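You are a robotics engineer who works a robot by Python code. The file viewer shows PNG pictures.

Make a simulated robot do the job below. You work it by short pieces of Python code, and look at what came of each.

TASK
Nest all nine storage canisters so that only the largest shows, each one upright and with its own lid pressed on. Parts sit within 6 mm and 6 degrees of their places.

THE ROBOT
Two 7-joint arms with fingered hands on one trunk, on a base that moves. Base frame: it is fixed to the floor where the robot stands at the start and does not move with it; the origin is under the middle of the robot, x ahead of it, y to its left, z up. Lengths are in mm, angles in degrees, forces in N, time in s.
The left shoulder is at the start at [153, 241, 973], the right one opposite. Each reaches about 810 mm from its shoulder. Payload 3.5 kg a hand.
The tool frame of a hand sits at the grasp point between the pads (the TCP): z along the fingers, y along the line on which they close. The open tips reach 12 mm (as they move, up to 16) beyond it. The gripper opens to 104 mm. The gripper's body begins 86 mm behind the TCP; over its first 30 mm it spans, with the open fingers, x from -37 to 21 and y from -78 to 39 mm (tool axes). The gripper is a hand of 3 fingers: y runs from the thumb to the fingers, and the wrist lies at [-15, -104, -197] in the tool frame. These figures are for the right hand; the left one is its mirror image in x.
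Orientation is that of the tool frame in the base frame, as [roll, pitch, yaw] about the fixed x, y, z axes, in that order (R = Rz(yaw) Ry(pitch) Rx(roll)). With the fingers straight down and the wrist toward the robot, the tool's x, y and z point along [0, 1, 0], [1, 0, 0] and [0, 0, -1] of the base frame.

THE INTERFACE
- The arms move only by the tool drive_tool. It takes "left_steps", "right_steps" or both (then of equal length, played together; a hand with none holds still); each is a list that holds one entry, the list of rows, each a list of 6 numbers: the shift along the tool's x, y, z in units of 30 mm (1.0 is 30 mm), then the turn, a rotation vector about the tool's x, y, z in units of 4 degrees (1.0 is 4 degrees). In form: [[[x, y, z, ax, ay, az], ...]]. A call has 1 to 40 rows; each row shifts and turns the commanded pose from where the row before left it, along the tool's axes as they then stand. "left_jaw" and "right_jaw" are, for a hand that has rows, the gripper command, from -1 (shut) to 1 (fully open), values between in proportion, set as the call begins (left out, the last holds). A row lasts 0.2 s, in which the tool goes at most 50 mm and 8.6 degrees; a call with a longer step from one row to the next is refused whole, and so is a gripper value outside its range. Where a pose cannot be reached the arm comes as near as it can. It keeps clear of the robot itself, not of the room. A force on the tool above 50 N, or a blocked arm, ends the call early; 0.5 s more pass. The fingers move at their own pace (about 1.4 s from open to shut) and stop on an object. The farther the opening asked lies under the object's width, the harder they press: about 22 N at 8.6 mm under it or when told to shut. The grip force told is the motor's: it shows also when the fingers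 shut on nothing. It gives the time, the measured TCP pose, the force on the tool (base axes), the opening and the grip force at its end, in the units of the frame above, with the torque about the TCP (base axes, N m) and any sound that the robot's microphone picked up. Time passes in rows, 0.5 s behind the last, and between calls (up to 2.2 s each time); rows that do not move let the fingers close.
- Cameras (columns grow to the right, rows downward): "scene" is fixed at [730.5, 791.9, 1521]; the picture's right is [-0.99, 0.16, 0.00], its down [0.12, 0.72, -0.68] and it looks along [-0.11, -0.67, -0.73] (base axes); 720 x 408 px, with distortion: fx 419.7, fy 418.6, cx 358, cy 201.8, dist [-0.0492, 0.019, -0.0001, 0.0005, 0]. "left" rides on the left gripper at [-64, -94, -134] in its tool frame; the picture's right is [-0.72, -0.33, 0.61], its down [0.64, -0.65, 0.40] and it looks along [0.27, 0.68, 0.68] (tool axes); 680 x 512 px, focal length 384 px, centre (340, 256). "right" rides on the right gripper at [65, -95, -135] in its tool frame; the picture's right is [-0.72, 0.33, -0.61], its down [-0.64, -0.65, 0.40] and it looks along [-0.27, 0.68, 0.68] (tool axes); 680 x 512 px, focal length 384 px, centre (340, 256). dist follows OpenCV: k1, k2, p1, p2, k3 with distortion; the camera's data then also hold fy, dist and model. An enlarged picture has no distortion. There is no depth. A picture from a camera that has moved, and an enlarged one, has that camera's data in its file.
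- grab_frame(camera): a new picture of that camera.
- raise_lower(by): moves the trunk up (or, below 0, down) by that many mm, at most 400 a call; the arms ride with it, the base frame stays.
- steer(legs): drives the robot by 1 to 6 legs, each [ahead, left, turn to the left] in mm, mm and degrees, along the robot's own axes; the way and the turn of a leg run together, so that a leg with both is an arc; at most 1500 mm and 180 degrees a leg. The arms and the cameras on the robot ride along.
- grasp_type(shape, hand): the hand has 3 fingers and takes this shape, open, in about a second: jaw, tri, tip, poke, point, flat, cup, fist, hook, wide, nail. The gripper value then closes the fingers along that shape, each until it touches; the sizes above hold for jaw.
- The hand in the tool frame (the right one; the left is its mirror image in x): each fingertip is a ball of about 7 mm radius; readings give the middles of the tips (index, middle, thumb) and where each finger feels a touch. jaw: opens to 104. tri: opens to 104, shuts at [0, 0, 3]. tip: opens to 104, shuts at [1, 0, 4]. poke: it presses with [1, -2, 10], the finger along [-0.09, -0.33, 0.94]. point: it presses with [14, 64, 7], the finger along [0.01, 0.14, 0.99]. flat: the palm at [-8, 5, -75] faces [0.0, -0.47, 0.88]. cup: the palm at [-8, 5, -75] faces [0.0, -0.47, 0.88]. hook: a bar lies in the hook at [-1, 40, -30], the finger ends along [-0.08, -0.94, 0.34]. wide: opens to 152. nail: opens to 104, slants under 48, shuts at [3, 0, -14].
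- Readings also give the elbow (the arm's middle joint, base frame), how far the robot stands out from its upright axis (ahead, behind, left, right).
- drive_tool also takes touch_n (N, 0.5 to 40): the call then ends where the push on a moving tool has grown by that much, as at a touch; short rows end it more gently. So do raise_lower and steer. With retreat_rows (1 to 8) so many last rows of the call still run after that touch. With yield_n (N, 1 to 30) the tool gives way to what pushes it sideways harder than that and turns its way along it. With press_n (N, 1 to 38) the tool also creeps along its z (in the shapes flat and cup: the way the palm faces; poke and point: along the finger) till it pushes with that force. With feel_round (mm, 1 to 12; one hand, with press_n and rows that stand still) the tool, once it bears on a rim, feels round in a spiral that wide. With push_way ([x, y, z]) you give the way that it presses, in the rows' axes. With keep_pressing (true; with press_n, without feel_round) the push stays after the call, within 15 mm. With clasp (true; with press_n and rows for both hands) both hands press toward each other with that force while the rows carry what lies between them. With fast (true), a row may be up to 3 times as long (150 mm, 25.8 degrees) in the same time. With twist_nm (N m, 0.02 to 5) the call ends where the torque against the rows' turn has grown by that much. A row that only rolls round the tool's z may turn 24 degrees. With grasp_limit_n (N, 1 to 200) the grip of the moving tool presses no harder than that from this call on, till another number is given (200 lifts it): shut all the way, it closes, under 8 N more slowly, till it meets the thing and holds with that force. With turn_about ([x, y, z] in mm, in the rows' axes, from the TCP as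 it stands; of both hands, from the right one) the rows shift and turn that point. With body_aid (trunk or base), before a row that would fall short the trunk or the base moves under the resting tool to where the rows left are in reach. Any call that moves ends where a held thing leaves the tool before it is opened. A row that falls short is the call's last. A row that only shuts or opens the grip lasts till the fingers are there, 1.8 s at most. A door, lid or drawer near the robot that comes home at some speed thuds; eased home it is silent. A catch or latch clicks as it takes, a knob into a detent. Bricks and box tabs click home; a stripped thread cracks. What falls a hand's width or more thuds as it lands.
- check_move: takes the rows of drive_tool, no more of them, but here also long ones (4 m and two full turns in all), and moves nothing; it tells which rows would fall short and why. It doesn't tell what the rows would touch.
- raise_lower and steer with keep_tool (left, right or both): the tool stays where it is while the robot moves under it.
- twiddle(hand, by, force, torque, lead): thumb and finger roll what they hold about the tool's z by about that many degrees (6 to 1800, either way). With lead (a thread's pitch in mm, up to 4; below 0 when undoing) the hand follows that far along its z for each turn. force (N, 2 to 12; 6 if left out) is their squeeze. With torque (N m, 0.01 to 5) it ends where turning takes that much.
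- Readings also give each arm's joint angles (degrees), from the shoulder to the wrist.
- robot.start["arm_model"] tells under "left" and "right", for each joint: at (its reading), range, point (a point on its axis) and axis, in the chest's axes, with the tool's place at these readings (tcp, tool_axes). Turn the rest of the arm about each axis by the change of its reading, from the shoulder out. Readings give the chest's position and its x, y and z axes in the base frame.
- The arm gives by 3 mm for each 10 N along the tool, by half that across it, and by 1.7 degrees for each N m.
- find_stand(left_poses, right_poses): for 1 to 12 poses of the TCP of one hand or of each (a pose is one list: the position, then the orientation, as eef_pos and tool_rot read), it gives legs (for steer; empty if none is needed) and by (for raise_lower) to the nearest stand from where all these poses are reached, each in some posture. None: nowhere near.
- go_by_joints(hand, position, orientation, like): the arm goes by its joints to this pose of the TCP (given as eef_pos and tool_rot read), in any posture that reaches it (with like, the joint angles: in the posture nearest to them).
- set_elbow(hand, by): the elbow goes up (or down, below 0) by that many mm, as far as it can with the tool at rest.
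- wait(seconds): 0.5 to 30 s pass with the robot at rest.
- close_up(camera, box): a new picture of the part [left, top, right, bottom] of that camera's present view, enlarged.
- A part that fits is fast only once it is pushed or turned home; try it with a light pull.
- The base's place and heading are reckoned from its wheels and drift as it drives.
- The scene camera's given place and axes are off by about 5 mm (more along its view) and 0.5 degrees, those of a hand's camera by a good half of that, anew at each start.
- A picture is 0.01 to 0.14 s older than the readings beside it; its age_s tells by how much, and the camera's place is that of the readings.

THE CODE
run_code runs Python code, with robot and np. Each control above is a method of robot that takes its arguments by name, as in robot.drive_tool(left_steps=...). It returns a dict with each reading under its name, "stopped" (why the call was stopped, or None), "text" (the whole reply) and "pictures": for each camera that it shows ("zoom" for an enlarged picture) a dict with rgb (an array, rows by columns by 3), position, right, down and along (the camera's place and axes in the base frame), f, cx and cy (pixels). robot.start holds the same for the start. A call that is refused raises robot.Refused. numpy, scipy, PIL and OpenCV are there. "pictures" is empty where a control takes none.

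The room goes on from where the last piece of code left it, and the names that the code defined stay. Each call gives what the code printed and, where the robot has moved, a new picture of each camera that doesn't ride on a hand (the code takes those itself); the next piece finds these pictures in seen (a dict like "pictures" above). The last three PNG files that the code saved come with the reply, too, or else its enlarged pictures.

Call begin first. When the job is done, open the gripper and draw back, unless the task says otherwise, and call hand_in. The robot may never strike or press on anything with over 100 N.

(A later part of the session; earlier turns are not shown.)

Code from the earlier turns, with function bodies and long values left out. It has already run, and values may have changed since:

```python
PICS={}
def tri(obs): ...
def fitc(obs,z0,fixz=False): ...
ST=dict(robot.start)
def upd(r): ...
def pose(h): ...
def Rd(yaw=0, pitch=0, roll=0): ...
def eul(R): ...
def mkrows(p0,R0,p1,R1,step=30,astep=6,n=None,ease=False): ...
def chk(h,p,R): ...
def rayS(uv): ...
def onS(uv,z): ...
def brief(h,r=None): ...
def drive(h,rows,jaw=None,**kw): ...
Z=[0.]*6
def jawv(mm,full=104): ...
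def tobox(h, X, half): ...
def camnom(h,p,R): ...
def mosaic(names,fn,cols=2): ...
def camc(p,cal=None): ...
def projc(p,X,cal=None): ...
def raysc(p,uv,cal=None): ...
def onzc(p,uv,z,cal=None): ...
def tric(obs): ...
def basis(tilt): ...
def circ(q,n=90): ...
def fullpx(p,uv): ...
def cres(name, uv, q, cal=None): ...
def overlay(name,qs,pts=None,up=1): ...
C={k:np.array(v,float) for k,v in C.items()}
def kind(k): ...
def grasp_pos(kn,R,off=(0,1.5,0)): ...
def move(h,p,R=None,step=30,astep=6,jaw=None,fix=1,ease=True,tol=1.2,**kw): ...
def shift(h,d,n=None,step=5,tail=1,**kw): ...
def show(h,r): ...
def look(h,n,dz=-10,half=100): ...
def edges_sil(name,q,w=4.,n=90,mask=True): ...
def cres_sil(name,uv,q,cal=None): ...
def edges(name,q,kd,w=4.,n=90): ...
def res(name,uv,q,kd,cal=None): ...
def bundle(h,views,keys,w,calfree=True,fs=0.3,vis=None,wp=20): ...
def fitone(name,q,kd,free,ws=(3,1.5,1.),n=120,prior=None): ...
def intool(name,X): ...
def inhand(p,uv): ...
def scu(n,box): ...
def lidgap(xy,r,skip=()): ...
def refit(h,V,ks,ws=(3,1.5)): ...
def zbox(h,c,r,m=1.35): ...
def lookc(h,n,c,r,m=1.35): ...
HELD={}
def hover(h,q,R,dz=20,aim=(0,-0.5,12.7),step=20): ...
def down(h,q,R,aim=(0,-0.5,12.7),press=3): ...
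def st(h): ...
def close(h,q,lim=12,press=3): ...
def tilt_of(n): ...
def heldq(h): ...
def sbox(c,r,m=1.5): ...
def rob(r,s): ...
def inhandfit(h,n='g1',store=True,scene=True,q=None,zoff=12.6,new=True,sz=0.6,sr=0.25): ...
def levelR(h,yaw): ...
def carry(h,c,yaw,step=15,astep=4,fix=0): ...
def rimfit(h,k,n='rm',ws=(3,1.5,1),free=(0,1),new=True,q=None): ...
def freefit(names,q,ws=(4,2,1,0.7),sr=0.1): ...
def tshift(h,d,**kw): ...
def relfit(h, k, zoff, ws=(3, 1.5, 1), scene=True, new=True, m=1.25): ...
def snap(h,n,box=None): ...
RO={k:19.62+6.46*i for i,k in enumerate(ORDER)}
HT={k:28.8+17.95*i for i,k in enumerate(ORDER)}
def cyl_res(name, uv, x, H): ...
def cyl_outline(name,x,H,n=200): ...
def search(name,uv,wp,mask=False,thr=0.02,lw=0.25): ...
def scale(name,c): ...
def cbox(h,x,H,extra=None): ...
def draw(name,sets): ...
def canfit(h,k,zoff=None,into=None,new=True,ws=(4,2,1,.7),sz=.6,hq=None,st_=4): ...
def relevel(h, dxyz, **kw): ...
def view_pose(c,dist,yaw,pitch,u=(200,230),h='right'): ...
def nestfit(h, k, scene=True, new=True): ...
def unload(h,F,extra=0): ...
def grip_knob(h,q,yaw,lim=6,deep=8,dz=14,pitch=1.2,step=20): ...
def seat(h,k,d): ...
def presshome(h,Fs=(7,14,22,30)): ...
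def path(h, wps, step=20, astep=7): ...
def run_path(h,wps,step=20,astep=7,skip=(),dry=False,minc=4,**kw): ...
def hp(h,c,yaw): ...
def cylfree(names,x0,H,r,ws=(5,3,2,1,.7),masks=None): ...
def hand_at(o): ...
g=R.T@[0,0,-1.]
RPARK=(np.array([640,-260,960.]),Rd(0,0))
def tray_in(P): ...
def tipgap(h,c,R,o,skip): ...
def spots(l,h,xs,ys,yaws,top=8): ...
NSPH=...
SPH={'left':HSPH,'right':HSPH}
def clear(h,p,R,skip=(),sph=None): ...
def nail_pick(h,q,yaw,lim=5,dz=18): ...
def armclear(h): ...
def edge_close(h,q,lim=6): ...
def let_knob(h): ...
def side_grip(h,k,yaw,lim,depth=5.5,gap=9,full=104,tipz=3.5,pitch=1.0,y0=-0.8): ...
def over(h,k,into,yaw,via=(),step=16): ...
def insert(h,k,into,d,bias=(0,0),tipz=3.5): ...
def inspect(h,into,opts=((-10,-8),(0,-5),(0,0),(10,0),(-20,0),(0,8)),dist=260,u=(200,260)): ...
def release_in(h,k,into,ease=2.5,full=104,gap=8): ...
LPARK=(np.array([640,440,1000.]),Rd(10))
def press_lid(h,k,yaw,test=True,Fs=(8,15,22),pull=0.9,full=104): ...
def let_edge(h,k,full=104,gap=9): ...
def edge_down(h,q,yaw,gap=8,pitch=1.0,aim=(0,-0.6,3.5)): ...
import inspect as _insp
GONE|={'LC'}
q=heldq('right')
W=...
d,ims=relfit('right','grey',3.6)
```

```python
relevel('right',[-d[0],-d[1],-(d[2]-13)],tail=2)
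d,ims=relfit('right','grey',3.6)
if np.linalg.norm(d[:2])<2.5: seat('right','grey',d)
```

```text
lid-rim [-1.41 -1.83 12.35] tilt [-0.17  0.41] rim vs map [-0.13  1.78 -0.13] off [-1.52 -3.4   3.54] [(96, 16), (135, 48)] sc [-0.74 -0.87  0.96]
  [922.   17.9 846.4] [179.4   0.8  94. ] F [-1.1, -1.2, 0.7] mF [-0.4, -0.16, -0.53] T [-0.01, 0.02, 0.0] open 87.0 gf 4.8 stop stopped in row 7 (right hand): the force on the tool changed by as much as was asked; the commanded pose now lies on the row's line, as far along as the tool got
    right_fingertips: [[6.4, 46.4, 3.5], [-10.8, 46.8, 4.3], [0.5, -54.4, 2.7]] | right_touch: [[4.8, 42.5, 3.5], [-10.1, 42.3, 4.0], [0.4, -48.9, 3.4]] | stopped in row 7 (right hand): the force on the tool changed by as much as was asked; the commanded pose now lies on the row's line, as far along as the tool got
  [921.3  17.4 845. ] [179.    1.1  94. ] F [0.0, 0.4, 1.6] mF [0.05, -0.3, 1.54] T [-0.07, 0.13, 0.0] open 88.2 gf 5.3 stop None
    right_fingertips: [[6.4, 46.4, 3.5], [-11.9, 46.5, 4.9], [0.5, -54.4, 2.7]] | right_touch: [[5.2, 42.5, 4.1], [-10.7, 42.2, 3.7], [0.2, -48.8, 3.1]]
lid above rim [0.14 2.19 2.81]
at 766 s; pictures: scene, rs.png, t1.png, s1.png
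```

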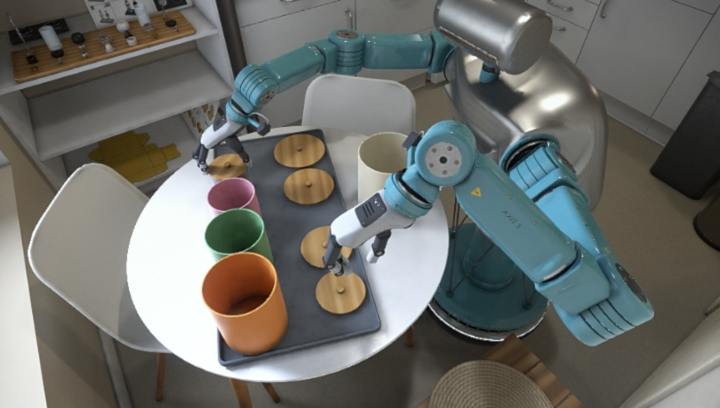

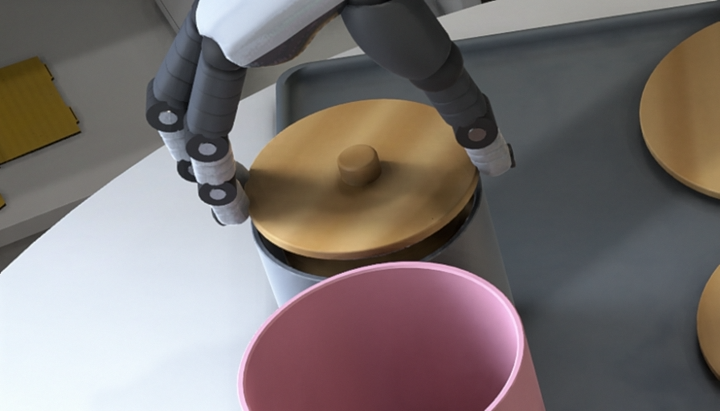

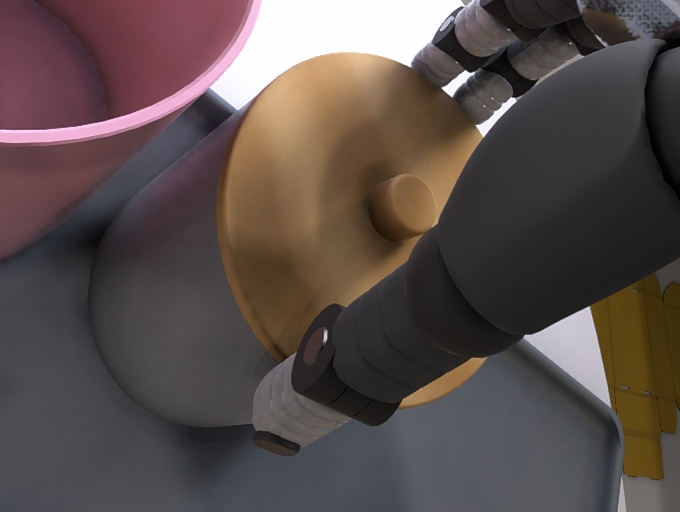

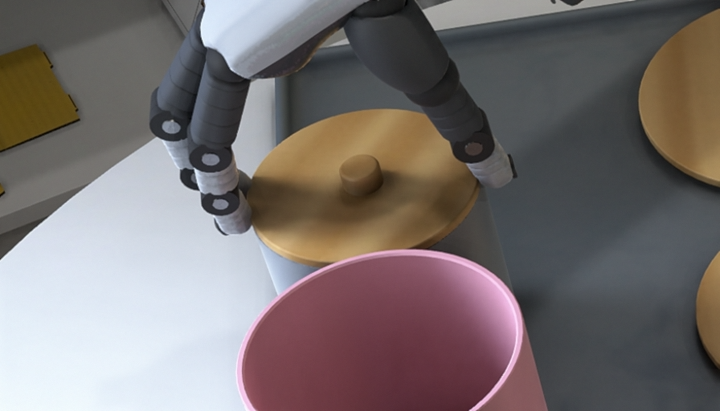

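```python
let_edge('right','grey',full=152)
C['grey'][:2]=[918,15.2]
print(pose('right')[0])
shift('right',[0,0,12],step=6,tail=0)
r=upd(robot.grasp_type(shape='tri',hand='right'));st('right')
ok=press_lid('right','grey',4)
lookc('right','t1',C['grey'],RO['grey']+3,1.3);scu('s1',sbox(C['grey'],RO['grey']))
```

```text
[921.3  17.4 844.8] [179.   1.  94.] F [-0.6, -0.2, -0.5] mF [-0.02, -0.02, -0.07] T [0.0, -0.01, 0.03] open 95.6 gf 0.1 stop None
    right_fingertips: [[6.2, 57.4, 2.2], [-11.4, 56.7, 3.7], [0.2, -56.2, 1.4]]
[921.2  17.4 871. ]
  [921.9  17.9 883. ] [179.    1.1  94. ] F [0.1, 0.5, -0.5] mF [-0.02, -0.02, -0.07] T [0.0, 0.05, 0.03] open 99.7 gf 0.1 stop None
    right_fingertips: [[8.3, 56.9, 2.9], [-9.4, 60.4, 4.5], [0.0, -58.5, 0.9]]
seen [918.79  14.71 840.72  45.46] 75 0.127 shift [ 0.79 -0.49]
  [917.2  13.9 854.3] [178.7  -0.1  94. ] F [1.0, 0.3, 2.1] mF [-0.1, -0.06, 0.85] T [0.03, 0.04, 0.04] open 21.9 gf 0.1 stop None
    right_fingertips: [[8.7, 18.8, 3.4], [-8.8, 17.6, 3.9], [0.6, -18.2, 2.7]] | right_touch: [-, -, [2.5, -21.9, 12.5]]
  [917.   13.7 854.4] [178.7  -0.1  94. ] F [-0.2, 0.6, 1.1] mF [-0.21, -0.1, 0.99] T [0.01, -0.01, -0.03] open 7.6 gf 5.6 stop None
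    right_fingertips: [[8.9, 10.3, 3.5], [-8.0, 10.2, 3.6], [0.0, -11.9, 2.9]] | right_touch: [[5.0, 7.1, 5.1], [-4.7, 6.8, 4.0], [0.1, -7.5, 5.2]]
  [916.5  13.3 854.6] [178.6  -0.2  94. ] F [-0.3, 0.4, 8.8] mF [-0.57, -0.34, 6.96] T [0.01, 0.1, 0.03] open 7.2 gf 5.6 stop None
    right_fingertips: [[9.5, 12.0, 4.3], [-8.0, 10.2, 3.6], [-0.8, -10.3, 3.6]] | right_touch: [[5.4, 7.2, 4.5], [-4.6, 7.8, 5.4], [2.0, -10.4, 8.4]]
  [916.7  13.4 854.5] [178.6  -0.3  94. ] F [-2.4, -0.6, 13.9] mF [-1.41, -0.97, 13.33] T [0.04, 0.2, 0.0] open 7.2 gf 6.3 stop None
    right_fingertips: [[9.5, 12.0, 4.3], [-8.0, 10.2, 3.6], [-0.8, -10.3, 3.6]] | right_touch: [[5.4, 8.4, 4.3], [-4.0, 8.5, 4.9], [2.0, -11.9, 9.8]] | heard: snap
pressed 15 True
   pull 855.1 [-0.66, -0.56, 1.61] 6.7 None False
   pull 854.9 [0.1, -0.17, 0.34] 7.0 None False
   pull 857.9 [0.05, -0.07, -0.7] 6.9 None False
   pull 860.0 [0.74, -1.03, 1.84] 6.2 None False
   pull 859.0 [1.02, -0.2, 0.59] 7.9 None False
   pull 861.7 [0.5, -0.57, -0.06] 7.5 stopped in row 4 (right hand): the held thing left the tool; the commanded pose is now the measured one False
at 799 s; pictures: scene, h0.png, t1.png, s1.png
```

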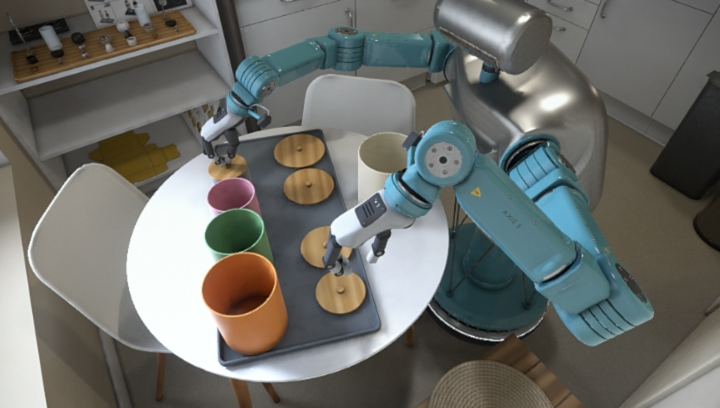

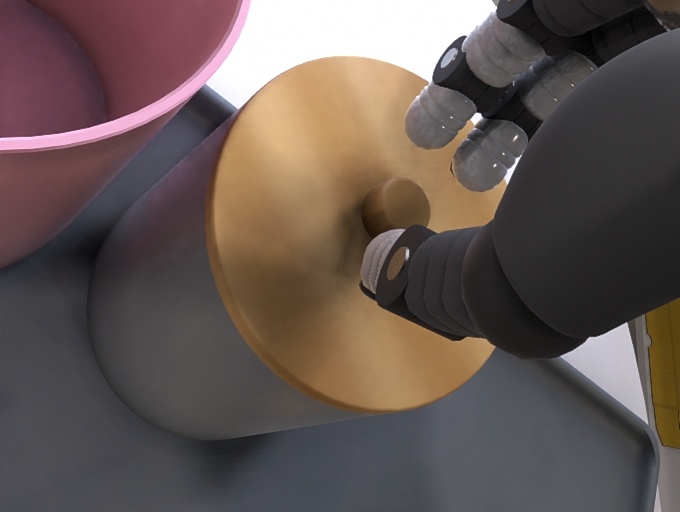

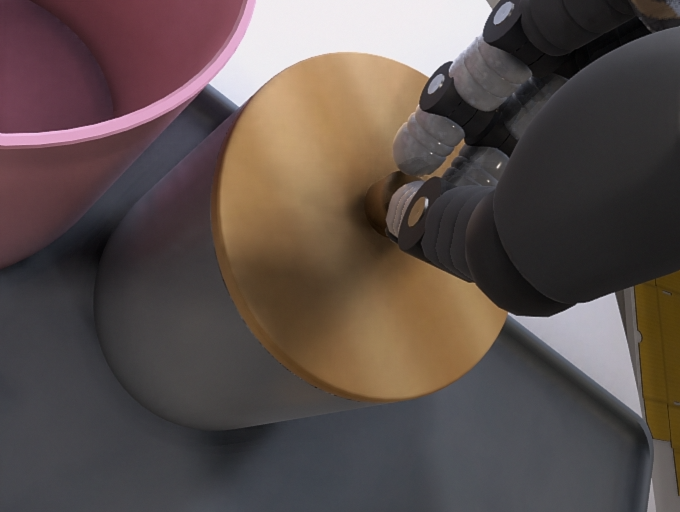

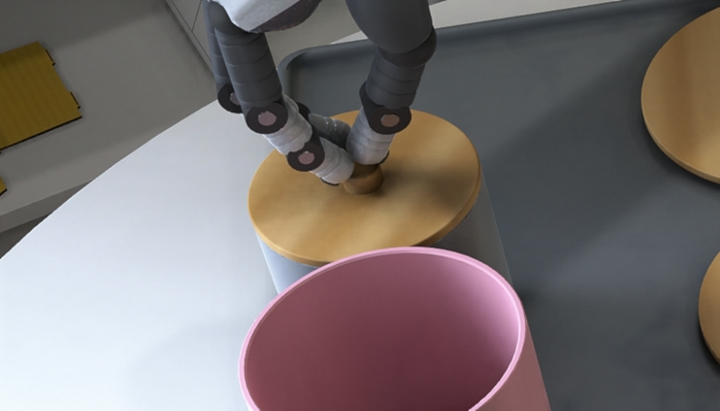

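```python
r=drive('right',[Z]*5,jawv(26));r=shift('right',[0,0,25],step=6,tail=0);st('right')
r=upd(robot.grasp_type(shape='nail',hand='right'));r=drive('right',[Z]*7,jawv(27));st('right');SPH['right']=NSPH
q=np.array([918.8,14.7,C['grey'][2]+2.1,RO['grey']])
print(clear('right',q[:3]+[0,0,-5.5],Rd(4,0),['grey']))
q=nail_pick('right',q,4,lim=14)
```

```text
[916.9  14.6 885.5] [178.6  -0.1  94. ] F [-0.1, 0.0, -0.2] mF [-0.05, 0.02, -0.01] T [0.03, 0.03, 0.01] open 24.8 gf 0.0 stop None
    right_fingertips: [[9.5, 20.4, 4.5], [-8.4, 20.1, 4.7], [0.6, -21.2, 3.0]]
  [916.9  14.7 885.5] [178.6  -0.1  94. ] F [-0.3, -0.4, 0.4] mF [-0.03, 0.13, 0.04] T [0.0, 0.0, 0.0] open 27.1 gf 0.0 stop None
    right_fingertips: [[1.3, 20.9, -14.3], [-9.6, -3.9, -46.3], [1.7, -21.9, -14.9]]
{}
seen [918.92  14.88 840.72  45.46] 65 0.032 shift [0.12 0.18]
  second look [-0.19  0.87 -6.27] 0.067
  [917.9  13.  836. ] [-179.9    0.    94.1] F [-0.6, 0.7, 2.7] mF [0.86, 0.05, 2.76] T [-0.01, -0.03, 0.02] open 26.3 gf 0.0 stop None
    right_fingertips: [[2.3, 20.6, -13.0], [-9.6, -3.9, -46.3], [2.0, -21.9, -15.3]] | right_touch: [[5.8, 16.7, -5.7], -, -]
  [918.3  12.9 835.7] [-179.9    0.1   94.1] F [-0.4, 1.5, 2.6] mF [0.49, 0.16, 2.13] T [0.04, -0.01, 0.05] open 10.0 gf 13.4 stop None
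    right_fingertips: [[3.0, 12.7, -14.4], [-9.1, -2.4, -58.9], [1.3, -14.5, -15.1]] | right_touch: [[1.6, 7.1, -9.3], -, [1.5, -8.9, -12.1]]
at 816 s; pictures: scene, h1.png, t1.png, t2.png
```

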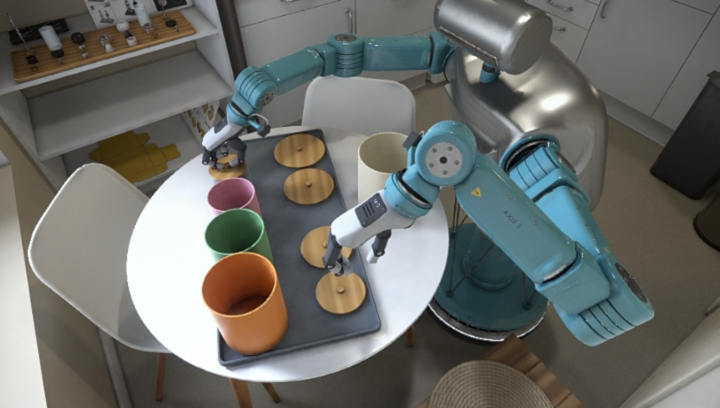

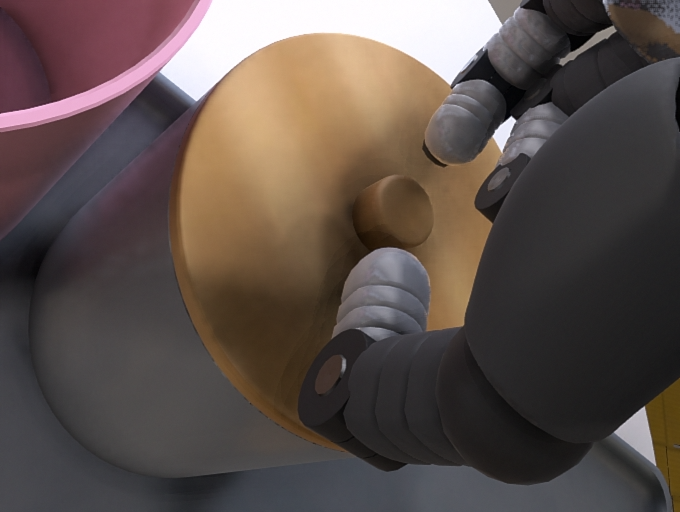

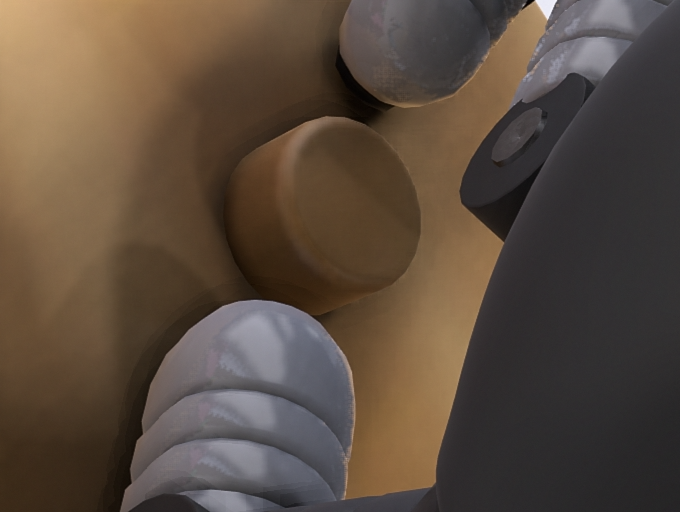

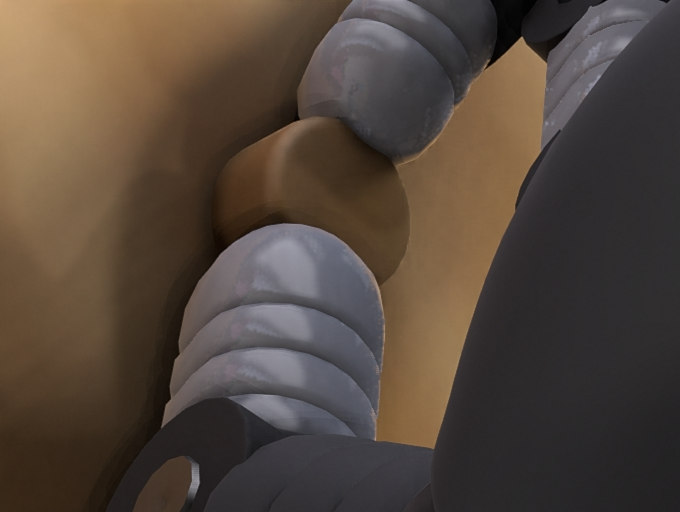

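```python
for i in range(6):
    r=shift('right',[0,0,1.6],n=1,tail=4);print(ST['right_eef_pos'][2],ST.get('right_mean force'),ST['right_opening'],ST['right_gripper_force'],ST['right_touch'],r['stopped'],'heard' in r['text'])
    if r['stopped']:break
look('right','t2',dz=5,half=70);scu('s1',sbox(C['grey'],RO['grey']))
```

```text
835.8 [-0.09, 0.45, -1.11] 9.7 14.1 [[2.2, 7.2, -9.3], None, [2.0, -9.2, -12.2]] None False
837.1 [0.2, -0.41, -3.0] 9.7 14.0 [[2.2, 7.0, -10.5], None, [1.8, -9.6, -11.9]] None False
838.8 [0.11, 0.21, -2.75] 9.7 13.6 [[2.3, 6.4, -9.8], None, [2.1, -9.0, -12.0]] None False
839.9 [-0.31, 0.28, -2.92] 9.8 14.4 [[2.2, 7.2, -9.7], None, [2.3, -9.5, -12.5]] None False
841.2 [-0.13, 0.16, -3.09] 9.8 14.4 [[1.5, 7.3, -9.4], None, [2.0, -9.9, -12.0]] None False
843.3 [-0.05, -0.25, -3.02] 9.8 14.1 [[2.5, 6.7, -8.8], None, [2.1, -8.7, -11.8]] None False
at 822 s; pictures: scene, t2.png, s1.png
```

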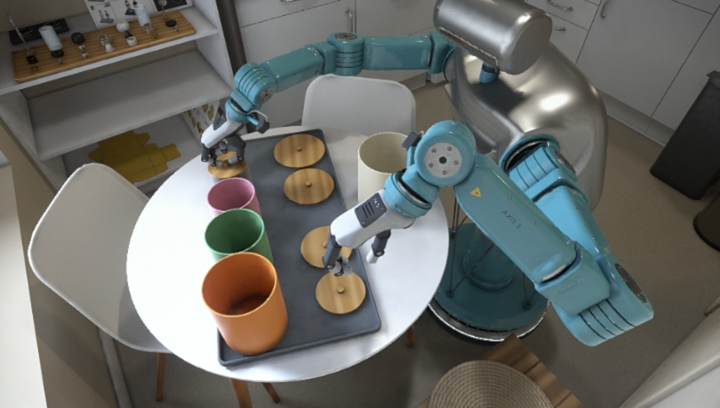

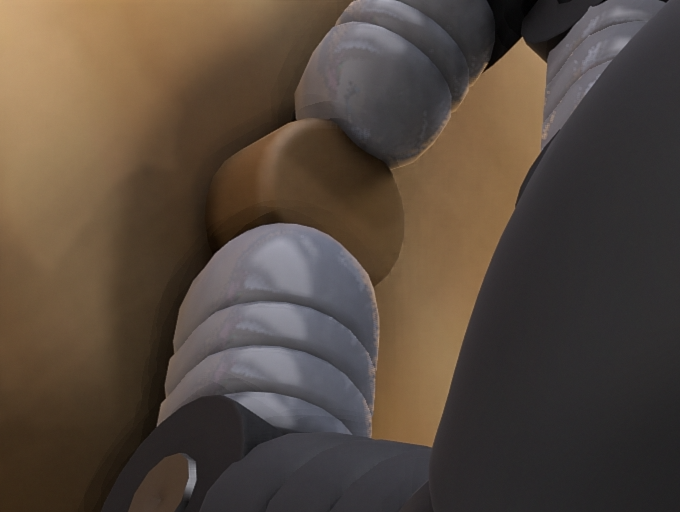

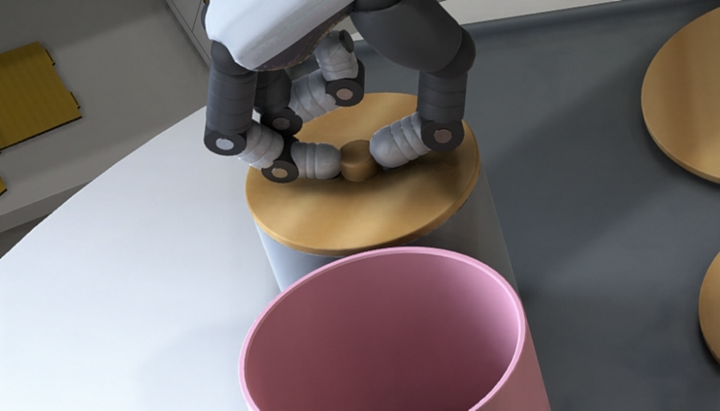

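```python
box=PICS['t2'].get('box');print(PICS['t2'].keys())
A=[]
for i in range(4):
    p=look('right','c%d'%i,dz=5,half=70);A.append(PICS['c%d'%i]['rgb'].copy())
    print(ST['t'] if 't' in ST else None,ST['right_eef_pos'],ST.get('right_mean force'),ST['right_opening'],ST['right_gripper_force'],ST['right_touch'],ST['right_fingertips'])
    if i<3:r=upd(robot.wait(seconds=8));print('heard' in r['text'])
from PIL import Image
mosaic([Image.fromarray(a) for a in (A[0],A[3])] ,'m.png')
```

```text
dict_keys(['position', 'right', 'down', 'along', 'f', 'cx', 'cy', 'age_s', 'rgb', 'hand', 'raw', 'tool'])
822.3 [918.5, 12.2, 843.3] [-0.05, -0.25, -3.02] 9.8 14.1 [[2.5, 6.7, -8.8], None, [2.1, -8.7, -11.8]] [[2.6, 11.2, -13.6], [-9.1, -2.4, -58.9], [3.1, -14.8, -15.4]]
False
830.3 [918.5, 12.1, 843.3] [0.13, 0.05, -3.08] 10.2 14.3 [[4.3, 5.8, -10.1], None, [3.0, -9.0, -12.7]] [[6.0, 10.6, -14.3], [-9.1, -2.4, -58.9], [3.1, -14.8, -15.4]]
False
838.3 [918.5, 12.1, 843.3] [0.09, -0.01, -3.16] 9.6 14.1 [[2.5, 6.1, -10.6], None, [5.1, -9.4, -12.5]] [[4.6, 11.0, -13.4], [-9.1, -2.4, -58.9], [6.2, -14.3, -14.3]]
False
846.4 [918.5, 12.1, 843.3] [-0.14, 0.03, -3.12] 9.6 14.1 [[4.2, 6.2, -9.7], None, [2.9, -8.5, -11.8]] [[4.6, 11.0, -13.4], [-9.1, -2.4, -58.9], [2.9, -13.7, -14.5]]
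at 846 s; pictures: scene, c2.png, c3.png, m.png
```

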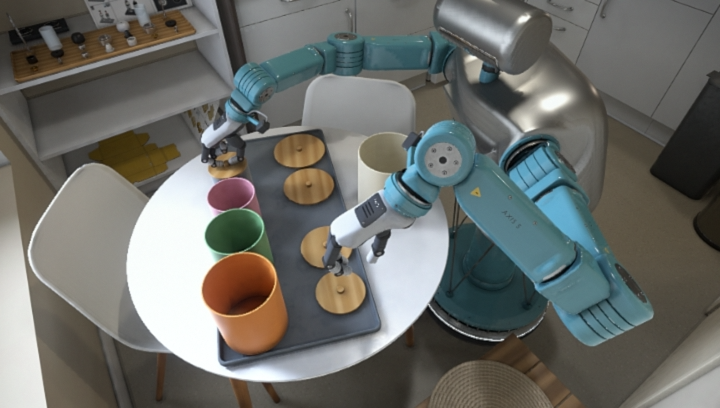

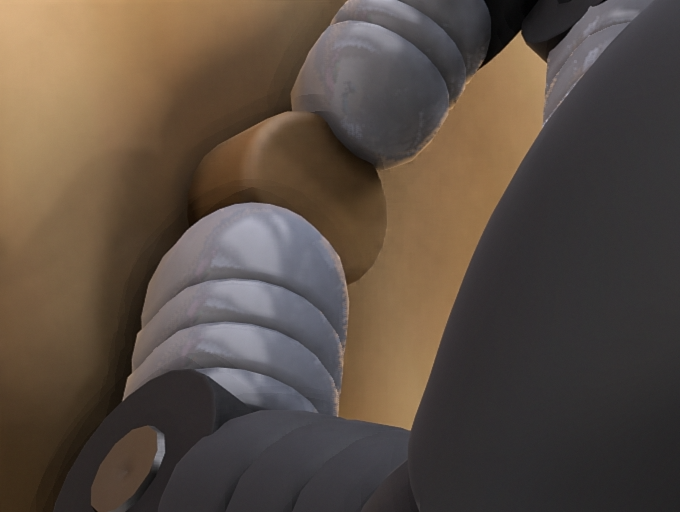

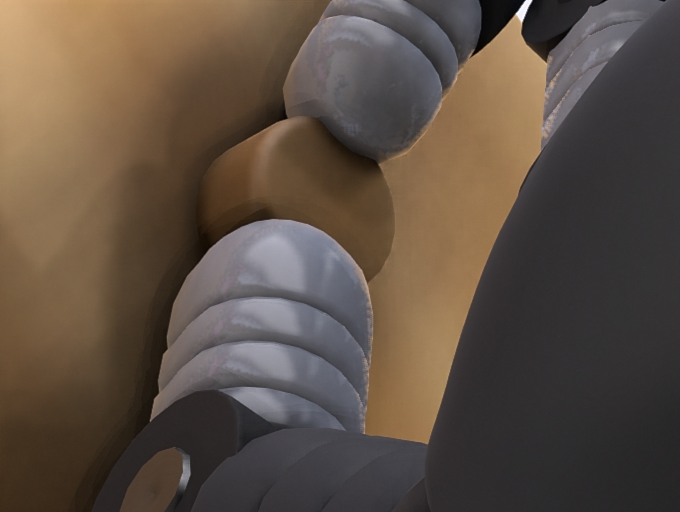

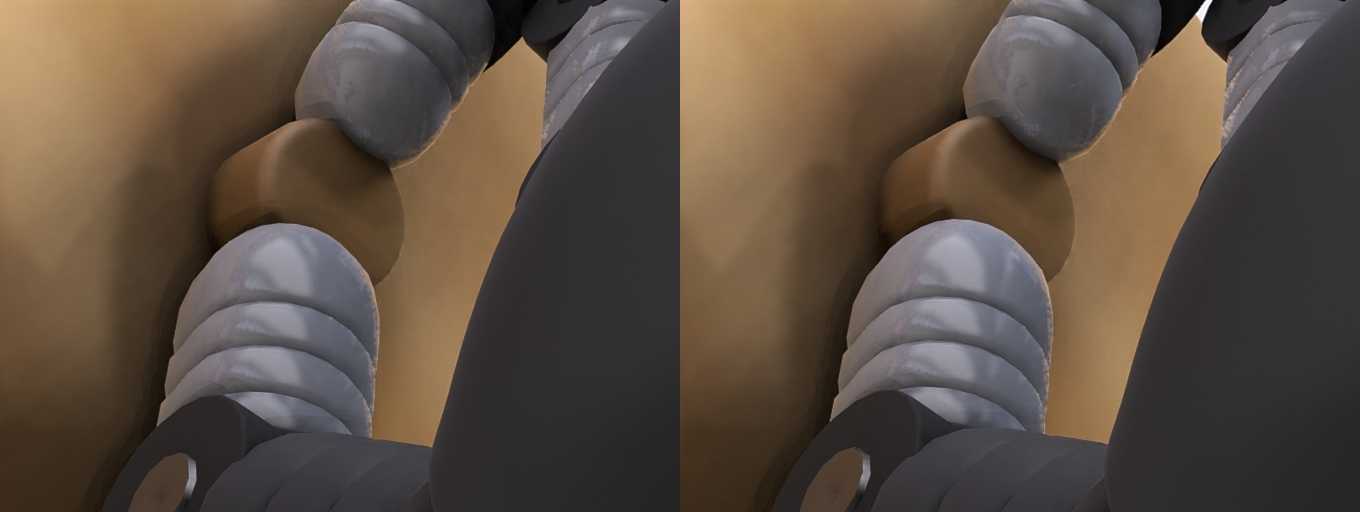

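```python
HELD['right']['off']=np.array([2.8,-1.5,-5.2])
d,ims=canfit('right','grey',sz=.8);mosaic(ims,'m.png')
print(NSPH)
for z in (850,847,845,843.7):
    p,R=hp('right',[*C['pink'][:2],z],4)
    S=NSPH;P=p+S[:,:3]@R.T;rr=np.linalg.norm(P[:,:2]-C['pink'][:2],axis=1)
    dr=np.maximum(0,np.abs(rr-50.5)-1.5);dz=np.maximum(0,P[:,2]-C['pink'][2]);print(z,(np.hypot(dr,dz)-S[:,3]).min())
```

```text
can [917.99  16.37 847.03  45.46   0.02   1.36] H -1.1 off [ 3.2  -1.26 -3.57] bot [915.56  16.4  744.46] [(127, 0, 0.04), (109, 0, 0.28)] sc [-1.75  0.16 -0.53]
[[   2.    20.   -14.     7.5]
 [   2.    37.   -17.    10. ]
 [   3.    45.   -28.    10. ]
 [   4.    52.   -39.    11. ]
 [   8.    42.   -56.    11. ]
 [  12.    28.   -75.    13. ]
 [ -10.    42.   -45.    11. ]
 [ -10.    30.   -72.    13. ]
 [   2.   -21.   -15.     7.5]
 [   2.   -44.   -20.    10. ]
 [   1.   -44.   -35.    12. ]
 [   0.   -42.   -50.    15. ]
 [   0.   -35.   -68.    19. ]
 [  -5.    -5.   -95.    38. ]
 [  -8.   -42.  -110.    38. ]
 [ -12.   -75.  -155.    42. ]
 [ -15.  -104.  -197.    50. ]
 [  65.   -95.  -135.    32. ]]
850 0.8723977560824938
847 -1.4790731111569428
845 -2.774745464873276
843.7 -3.424813817738392
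at 846 s; pictures: ca.png, cs.png, m.png
```

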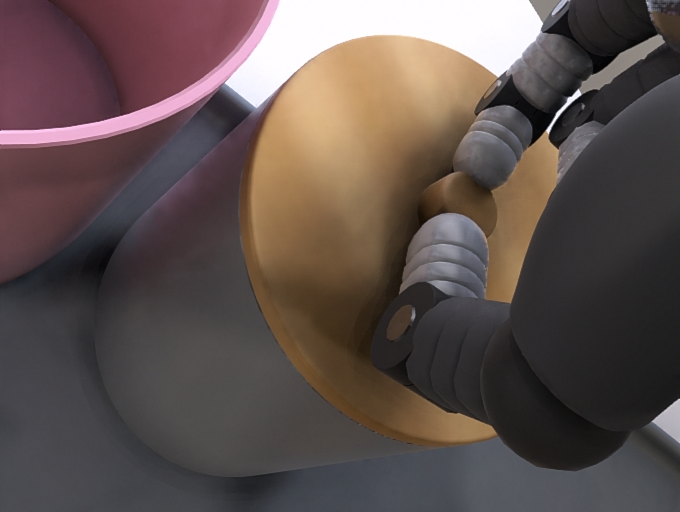

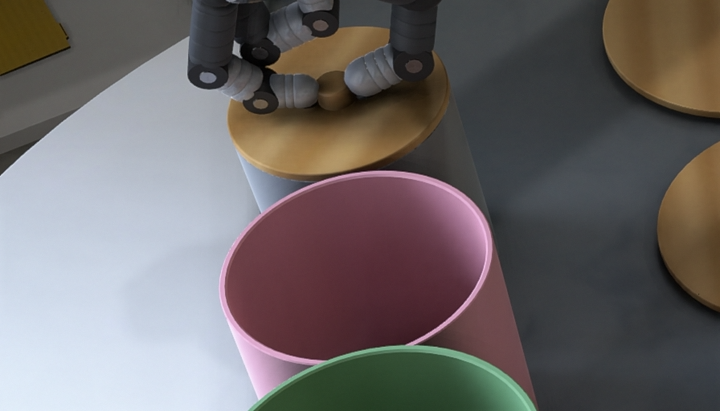

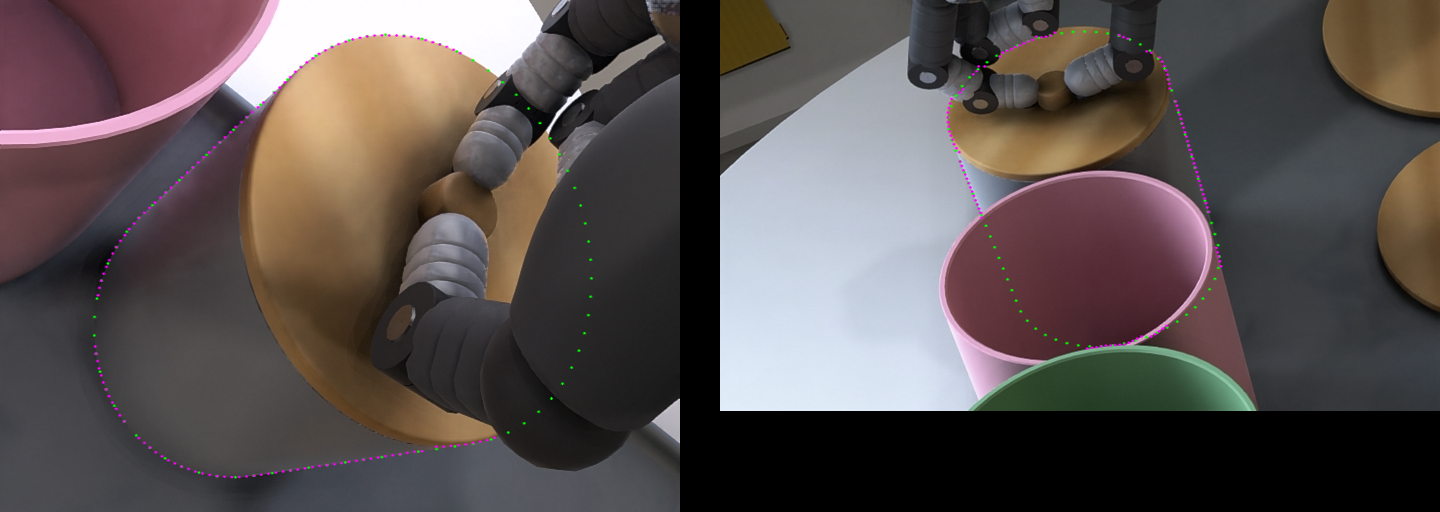

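```python
d,ims=over('right','grey','pink',4,step=14);mosaic(ims,'m.png')
```

```text
rows 21 {} right hand would fall short: row 15, 16, 17, 18, 19, 20 (row 15: the arm is stretched; short by 5.0 mm and 0.0 degrees; no clear posture reaches the last pose from here; it does with the base 100.0 mm ahead and 0.0 to the left; it does with the tool turned by 
Traceback (most recent call last):
  File "code113", line 1, in <module>
    d,ims=over('right','grey','pink',4,step=14);mosaic(ims,'m.png')
          ~~~~^^^^^^^^^^^^^^^^^^^^^^^^^^^^^^^^^
  File "code85", line 5, in over
    run_path(h,W,step=step,astep=4);drive(h,[Z]*2);st(h)
    ~~~~~~~~^^^^^^^^^^^^^^^^^^^^^^^
  File "code59", line 24, in run_path
    if not ok:raise RuntimeError('path not clear')
              ^^^^^^^^^^^^^^^^^^^^^^^^^^^^^^^^^^^^
RuntimeError: path not clear
at 846 s; pictures: scene
```

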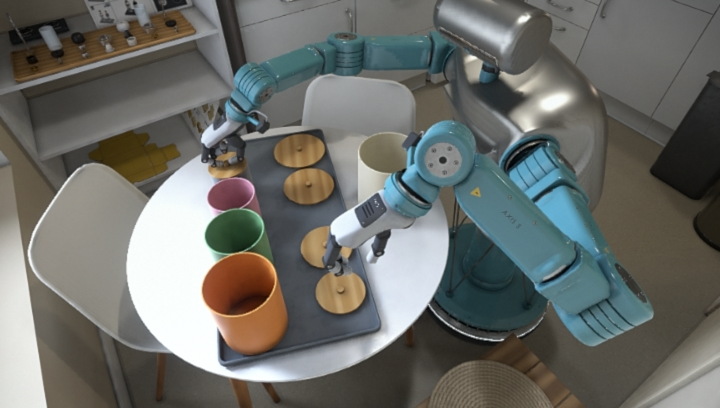

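```python
print(ST['text'])
h='right';q=heldq(h);zb=C['pink'][2]+15+HT['grey']+2
for yw in (12,20,28,36):
    W=[hp(h,[q[0],q[1]-2,zb+3],4),hp(h,[*C['pink'][:2],zb],yw),hp(h,[*C['pink'][:2],843],yw)]
    print(yw,run_path(h,W,dry=True,skip=['pink']))
```

```text
t: 846.4
left_eef_pos: [672.6, 442.0, 1000.0]
left_tool_rot: [-180.0, 0.3, 99.9]
left_contact_force: [-0.3, -0.1, -0.1]
left_mean force: [-0.08, -0.02, -0.01]
left_ft_torque: [0.04, 0.03, -0.03]
left_opening: 28.6
left_gripper_force: 0.1
left_shape: tri
left_fingertips: [[-9.2, 20.4, 3.8], [7.9, 20.2, 3.2], [-0.1, -20.8, 3.1]]
left_joint angles: [150.7, 74.4, -89.3, 111.2, 87.2, -95.8, 44.5]
left_elbow: [382.5, 585.3, 1043.3]
right_eef_pos: [918.5, 12.1, 843.3]
right_tool_rot: [-179.7, 0.1, 93.8]
right_contact_force: [-0.6, 0.9, -3.4]
right_mean force: [-0.14, 0.03, -3.12]
right_ft_torque: [0.0, 0.0, 0.01]
right_opening: 9.6
right_gripper_force: 14.1
right_shape: nail
right_fingertips: [[4.6, 11.0, -13.4], [-9.1, -2.4, -58.9], [2.9, -13.7, -14.5]]
right_touch: [[4.2, 6.2, -9.7], -, [2.9, -8.5, -11.8]]
right_joint angles: [115.6, 5.7, -81.8, 50.3, 63.1, -71.3, 42.8]
right_elbow: [601.3, -182.5, 1000.5]
trunk travel left (down, up): [-76.0, 678.0]
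robot x, y, heading: [148.7, 58.4, 0.3]
stands out: [827.0, 240.0, 588.0, 313.0]
chest position: [279.2, 59.7, 982.6]
chest axes: [[0.9288, 0.0018, -0.3707], [-0.0019, 1.0, 0.0], [0.3707, 0.0007, 0.9288]]
rows 22 {} right hand would fall short: row 12, 13, 14 (row 12: the arm is stretched; short by 20.0 mm and 1.0 degrees; another posture of the arm reaches the last pose; with body_aid the robot looks for a place from which the rows are in reach)
12 False
rows 22 {} right hand would fall short: row 12, 13, 14 (row 12: the arm is stretched; short by 19.0 mm and 3.0 degrees; another posture of the arm reaches the last pose; with body_aid the robot looks for a place from which the rows are in reach)
20 False
rows 22 {} right hand would fall short: row 12, 13, 14 (row 12: the arm is stretched; short by 20.0 mm and 4.0 degrees; another posture of the arm reaches the last pose; with body_aid the robot looks for a place from which the rows are in reach)
28 False
rows 22 {} right hand would fall short: row 11, 12, 13, 14 (row 11: the arm is stretched; short by 6.0 mm and 2.0 degrees; another posture of the arm reaches the last pose; with body_aid the robot looks for a place from which the rows are in reach)
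36 False
at 846 s; pictures: scene
```

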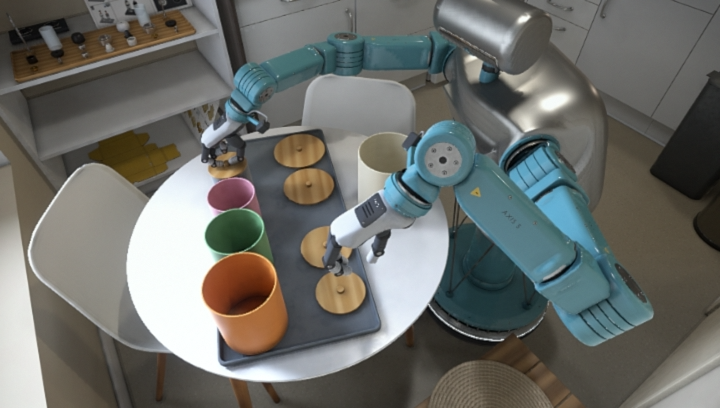

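```python
h='right'
W=[hp(h,[917,8,849],4),hp(h,[860,8,849],4)]
run_path(h,W,step=8,skip=['grey']);drive(h,[Z]*2);st(h)
r=shift(h,[0,0,-14],step=1.5,touch_n=2.5,tail=0);st(h)
r=drive(h,[Z]*5,press_n=1);st(h)
print(heldq(h));qg=heldq(h)
r=drive(h,[Z]*6,jawv(22));st(h);HELD.pop(h,None)
r=shift(h,[0,0,25],step=6,tail=0)
if r['stopped']:r=shift(h,[0,0,25],step=6,tail=0)
C['grey'][:2]=qg[:2]
q=np.array([*C['grey'][:2],840.7,RO['grey']]);drive(h,[Z]*2)
lookc(h,'h0',q,q[3]);qq,uv,e=fitone('h0',q,'lid',[0,1]);print(qq,e);C['grey'][:2]=qq[:2]
```

```text
[862.7   5.7 846.3] [179.    0.4  94. ] F [0.8, -0.4, -2.9] mF [0.44, -0.35, -3.24] T [0.01, -0.05, 0.03] open 9.3 gf 13.9 stop None
    right_fingertips: [[4.6, 11.0, -13.4], [-9.1, -2.4, -58.9], [4.4, -13.7, -15.4]] | right_touch: [[3.7, 6.3, -10.3], -, [3.7, -8.6, -11.9]]
  [863.4   5.  838.2] [179.    0.4  94. ] F [0.2, 0.1, -0.6] mF [0.44, -0.35, -3.24] T [-0.01, 0.01, -0.02] open 9.4 gf 14.2 stop stopped in row 9 (right hand): the force on the tool changed by as much as was asked; the commanded pose now lies on the row's line, as far along as the tool got
    right_fingertips: [[4.6, 11.0, -13.4], [-9.1, -2.4, -58.9], [4.4, -13.7, -15.4]] | right_touch: [[3.9, 6.4, -10.5], -, [4.3, -9.2, -11.7]] | stopped in row 9 (right hand): the force on the tool changed by as much as was asked; the commanded pose now lies on the row's line, as far along as the tool got
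  [863.4   5.  838.2] [179.    0.4  94. ] F [-1.0, -0.1, -1.7] mF [-0.21, 0.45, -2.38] T [-0.04, 0.0, -0.02] open 9.4 gf 13.9 stop None
    right_fingertips: [[4.6, 11.0, -13.4], [-9.1, -2.4, -58.9], [4.4, -13.7, -15.4]] | right_touch: [[4.1, 6.3, -10.0], -, [4.2, -9.1, -12.2]]
[861.86   8.13 841.72  45.46  -0.16   0.04]
  [863.5   5.  838.2] [179.    0.4  94. ] F [0.2, -0.4, 0.0] mF [0.06, -0.04, -0.36] T [-0.01, 0.0, -0.03] open 21.8 gf 0.1 stop None
    right_fingertips: [[3.2, 18.3, -12.4], [-9.1, -4.0, -47.6], [2.3, -19.0, -15.4]]
[861.66   8.4  840.7   45.46] 0.035720745465111475
at 858 s; pictures: scene, h0.png
```

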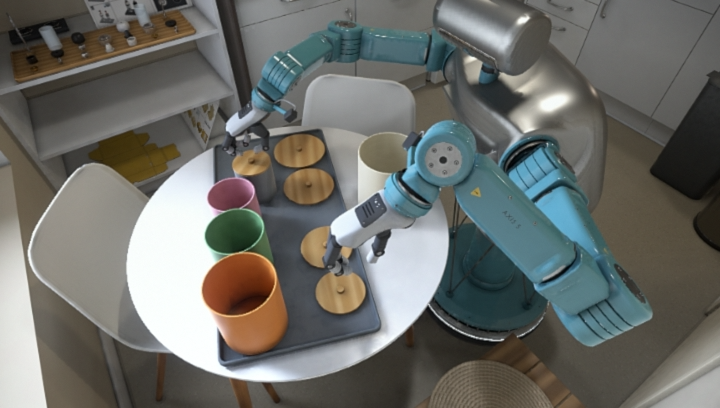

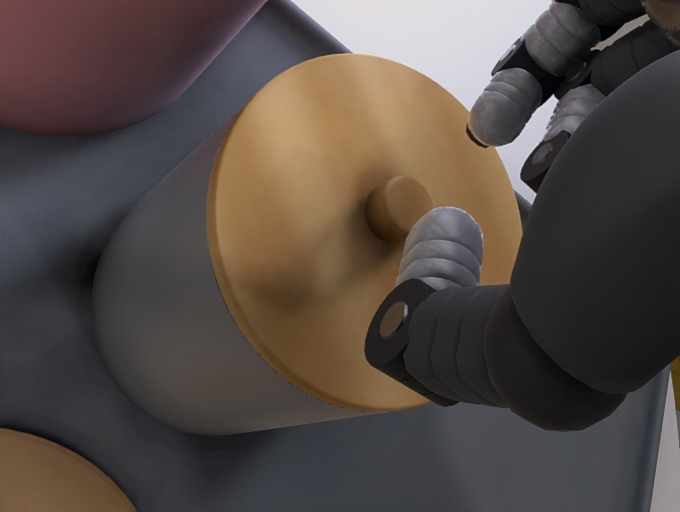

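```python
GONE.discard('grey')
p,R=pose('right')
run_path('right',[(p+[-10,-10,50],R),((760,-180,960),Rd(10,0)),(RPARK,Rd(10,0))],step=25)
r=upd(robot.grasp_type(shape='nail',hand='left'));r=drive('left',[Z]*7,jawv(27));st('left');SPH['left']=NSPH
g=C['grey']
for yw in (-10,-20,-28):
    W=[((700,330,990),Rd(-10,0)),((g[0],g[1],920),Rd(yw,0)),((g[0],g[1],836),Rd(yw,0)),((g[0],g[1],974),Rd(yw,0)),((*C['pink'][:2],974),Rd(yw,0)),((*C['pink'][:2],840),Rd(yw,0))]
    print(yw,run_path('left',W,step=30,dry=True,skip=['grey','pink']))
```

```text
Traceback (most recent call last):
  File "code116", line 3, in <module>
    run_path('right',[(p+[-10,-10,50],R),((760,-180,960),Rd(10,0)),(RPARK,Rd(10,0))],step=25)
    ~~~~~~~~^^^^^^^^^^^^^^^^^^^^^^^^^^^^^^^^^^^^^^^^^^^^^^^^^^^^^^^^^^^^^^^^^^^^^^^^^^^^^^^^^
  File "code59", line 13, in run_path
    rows,PP,RR=path(h,wps,step,astep)
               ~~~~^^^^^^^^^^^^^^^^^^
  File "code59", line 4, in path
    p0,R0=pose(h);P=[p0]+[np.array(w[0],float) for w in wps];Rs=[R0]+[w[1] for w in wps]
                          ~~~~~~~~^^^^^^^^^^^^
ValueError: setting an array element with a sequence. The requested array has an inhomogeneous shape after 2 dimensions. The detected shape was (2, 3) + inhomogeneous part.
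at 858 s; pictures: none, as the robot has not moved
```

```python
print(RPARK,LPARK)
p,R=pose('right')
run_path('right',[(p+[-10,-10,50],R),((760,-180,960),Rd(10,0)),RPARK],step=25)
r=upd(robot.grasp_type(shape='nail',hand='left'));r=drive('left',[Z]*7,jawv(27));st('left');SPH['left']=NSPH
g=C['grey']
for yw in (-10,-20,-28):
    W=[((700,330,990),Rd(-10,0)),((g[0],g[1],920),Rd(yw,0)),((g[0],g[1],836),Rd(yw,0)),((g[0],g[1],974),Rd(yw,0)),((*C['pink'][:2],974),Rd(yw,0)),((*C['pink'][:2],840),Rd(yw,0))]
    print(yw,run_path('left',W,step=30,dry=True,skip=['grey','pink']))
```

```text
(array([ 640., -260.,  960.]), array([[ 0.,  1.,  0.],
       [ 1.,  0.,  0.],
       [ 0.,  0., -1.]])) (array([ 640.,  440., 1000.]), array([[-0.17,  0.98,  0.  ],
       [ 0.98,  0.17,  0.  ],
       [ 0.  ,  0.  , -1.  ]]))
  [ 672.4  442.  1000.2] [-180.     0.3   99.9] F [-0.7, 0.7, 0.7] mF [0.05, -0.07, 0.16] T [0.02, -0.01, 0.01] open 27.4 gf 0.0 stop None
    left_fingertips: [[-2.5, 21.2, -13.9], [9.1, -4.0, -46.8], [-1.8, -22.3, -14.3]]
rows 36 {} every row is in reach
-10 True
rows 36 {} every row is in reach
-20 True
rows 36 {} every row is in reach
-28 True
at 866 s; pictures: scene
```

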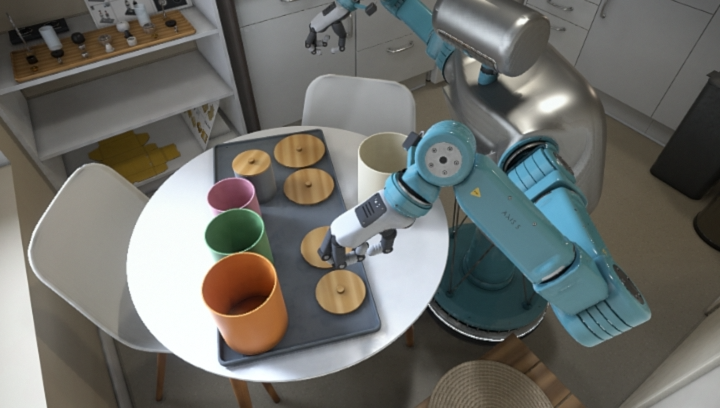

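```python
h='left';yw=-18
run_path(h,[((700,330,990),Rd(-10,0)),((g[0]-10,g[1]+10,940),Rd(yw,0)),((g[0],g[1],875),Rd(yw,0))],step=28)
print(armclear(h))
q=np.array([*g[:2],840.7,RO['grey']])
q=nail_pick(h,q,yw,lim=14)
def testlift(h,n=6,dz=1.6):
    for i in range(n):
        r=shift(h,[0,0,dz],n=1,tail=3);print(ST[h+'_eef_pos'][2],ST.get(h+'_mean force'),ST[h+'_opening'],ST[h+'_gripper_force'],ST[h+'_touch'],r['stopped'],'heard' in r['text'])
        if r['stopped']:return False
    return True
testlift(h);look(h,'c0',dz=5,half=70)
```

```text
forearm axis to cream 166.0 elbow [ 590.8  272.8 1045.7]
None
seen [862.83   8.62 840.7   45.46] 55 0.201 shift [1.17 0.22]
  second look [-0.86  0.18 -3.39] 0.074
  [862.8   9.6 836.3] [179.9   0.1  71.9] F [0.7, -0.3, 3.0] mF [0.42, -0.17, 1.83] T [-0.04, -0.02, 0.03] open 28.2 gf 0.0 stop None
    left_fingertips: [[-2.5, 21.2, -13.9], [9.1, -4.0, -46.8], [-1.8, -22.3, -14.3]] | left_touch: [[-6.2, 16.7, -7.5], -, -]
  [863.    9.5 836.3] [-180.     0.1   71.9] F [0.1, -0.5, 2.8] mF [0.73, 0.0, 2.26] T [-0.07, -0.03, -0.04] open 11.0 gf 13.6 stop None
    left_fingertips: [[-2.9, 12.2, -13.7], [9.1, -2.1, -59.1], [-2.2, -13.9, -15.1]] | left_touch: [[-2.0, 7.6, -9.3], -, [-1.7, -9.2, -12.3]]
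836.6 [0.25, -0.29, -0.99] 10.4 14.4 [[-2.7, 6.9, -8.7], None, [-2.4, -9.3, -11.9]] None False
836.6 [-0.19, -0.15, -3.15] 9.7 13.8 [[-2.2, 7.0, -9.4], None, [-1.6, -9.1, -11.0]] None False
838.6 [-0.1, 0.06, -3.15] 9.7 14.1 [[-2.0, 6.7, -9.2], None, [-1.9, -9.5, -11.2]] None False
839.5 [0.0, 0.23, -3.18] 10.1 13.7 [[-0.7, 7.4, -8.5], None, [-1.4, -9.5, -12.3]] None False
841.3 [-0.16, -0.19, -2.97] 10.1 13.7 [[-2.0, 7.4, -8.3], None, [-1.5, -9.2, -11.8]] None False
843.1 [0.26, 0.01, -2.98] 10.1 14.0 [[-1.0, 7.3, -9.0], None, [-1.7, -9.0, -11.3]] None False
at 885 s; pictures: scene, t1.png, t2.png, c0.png
```

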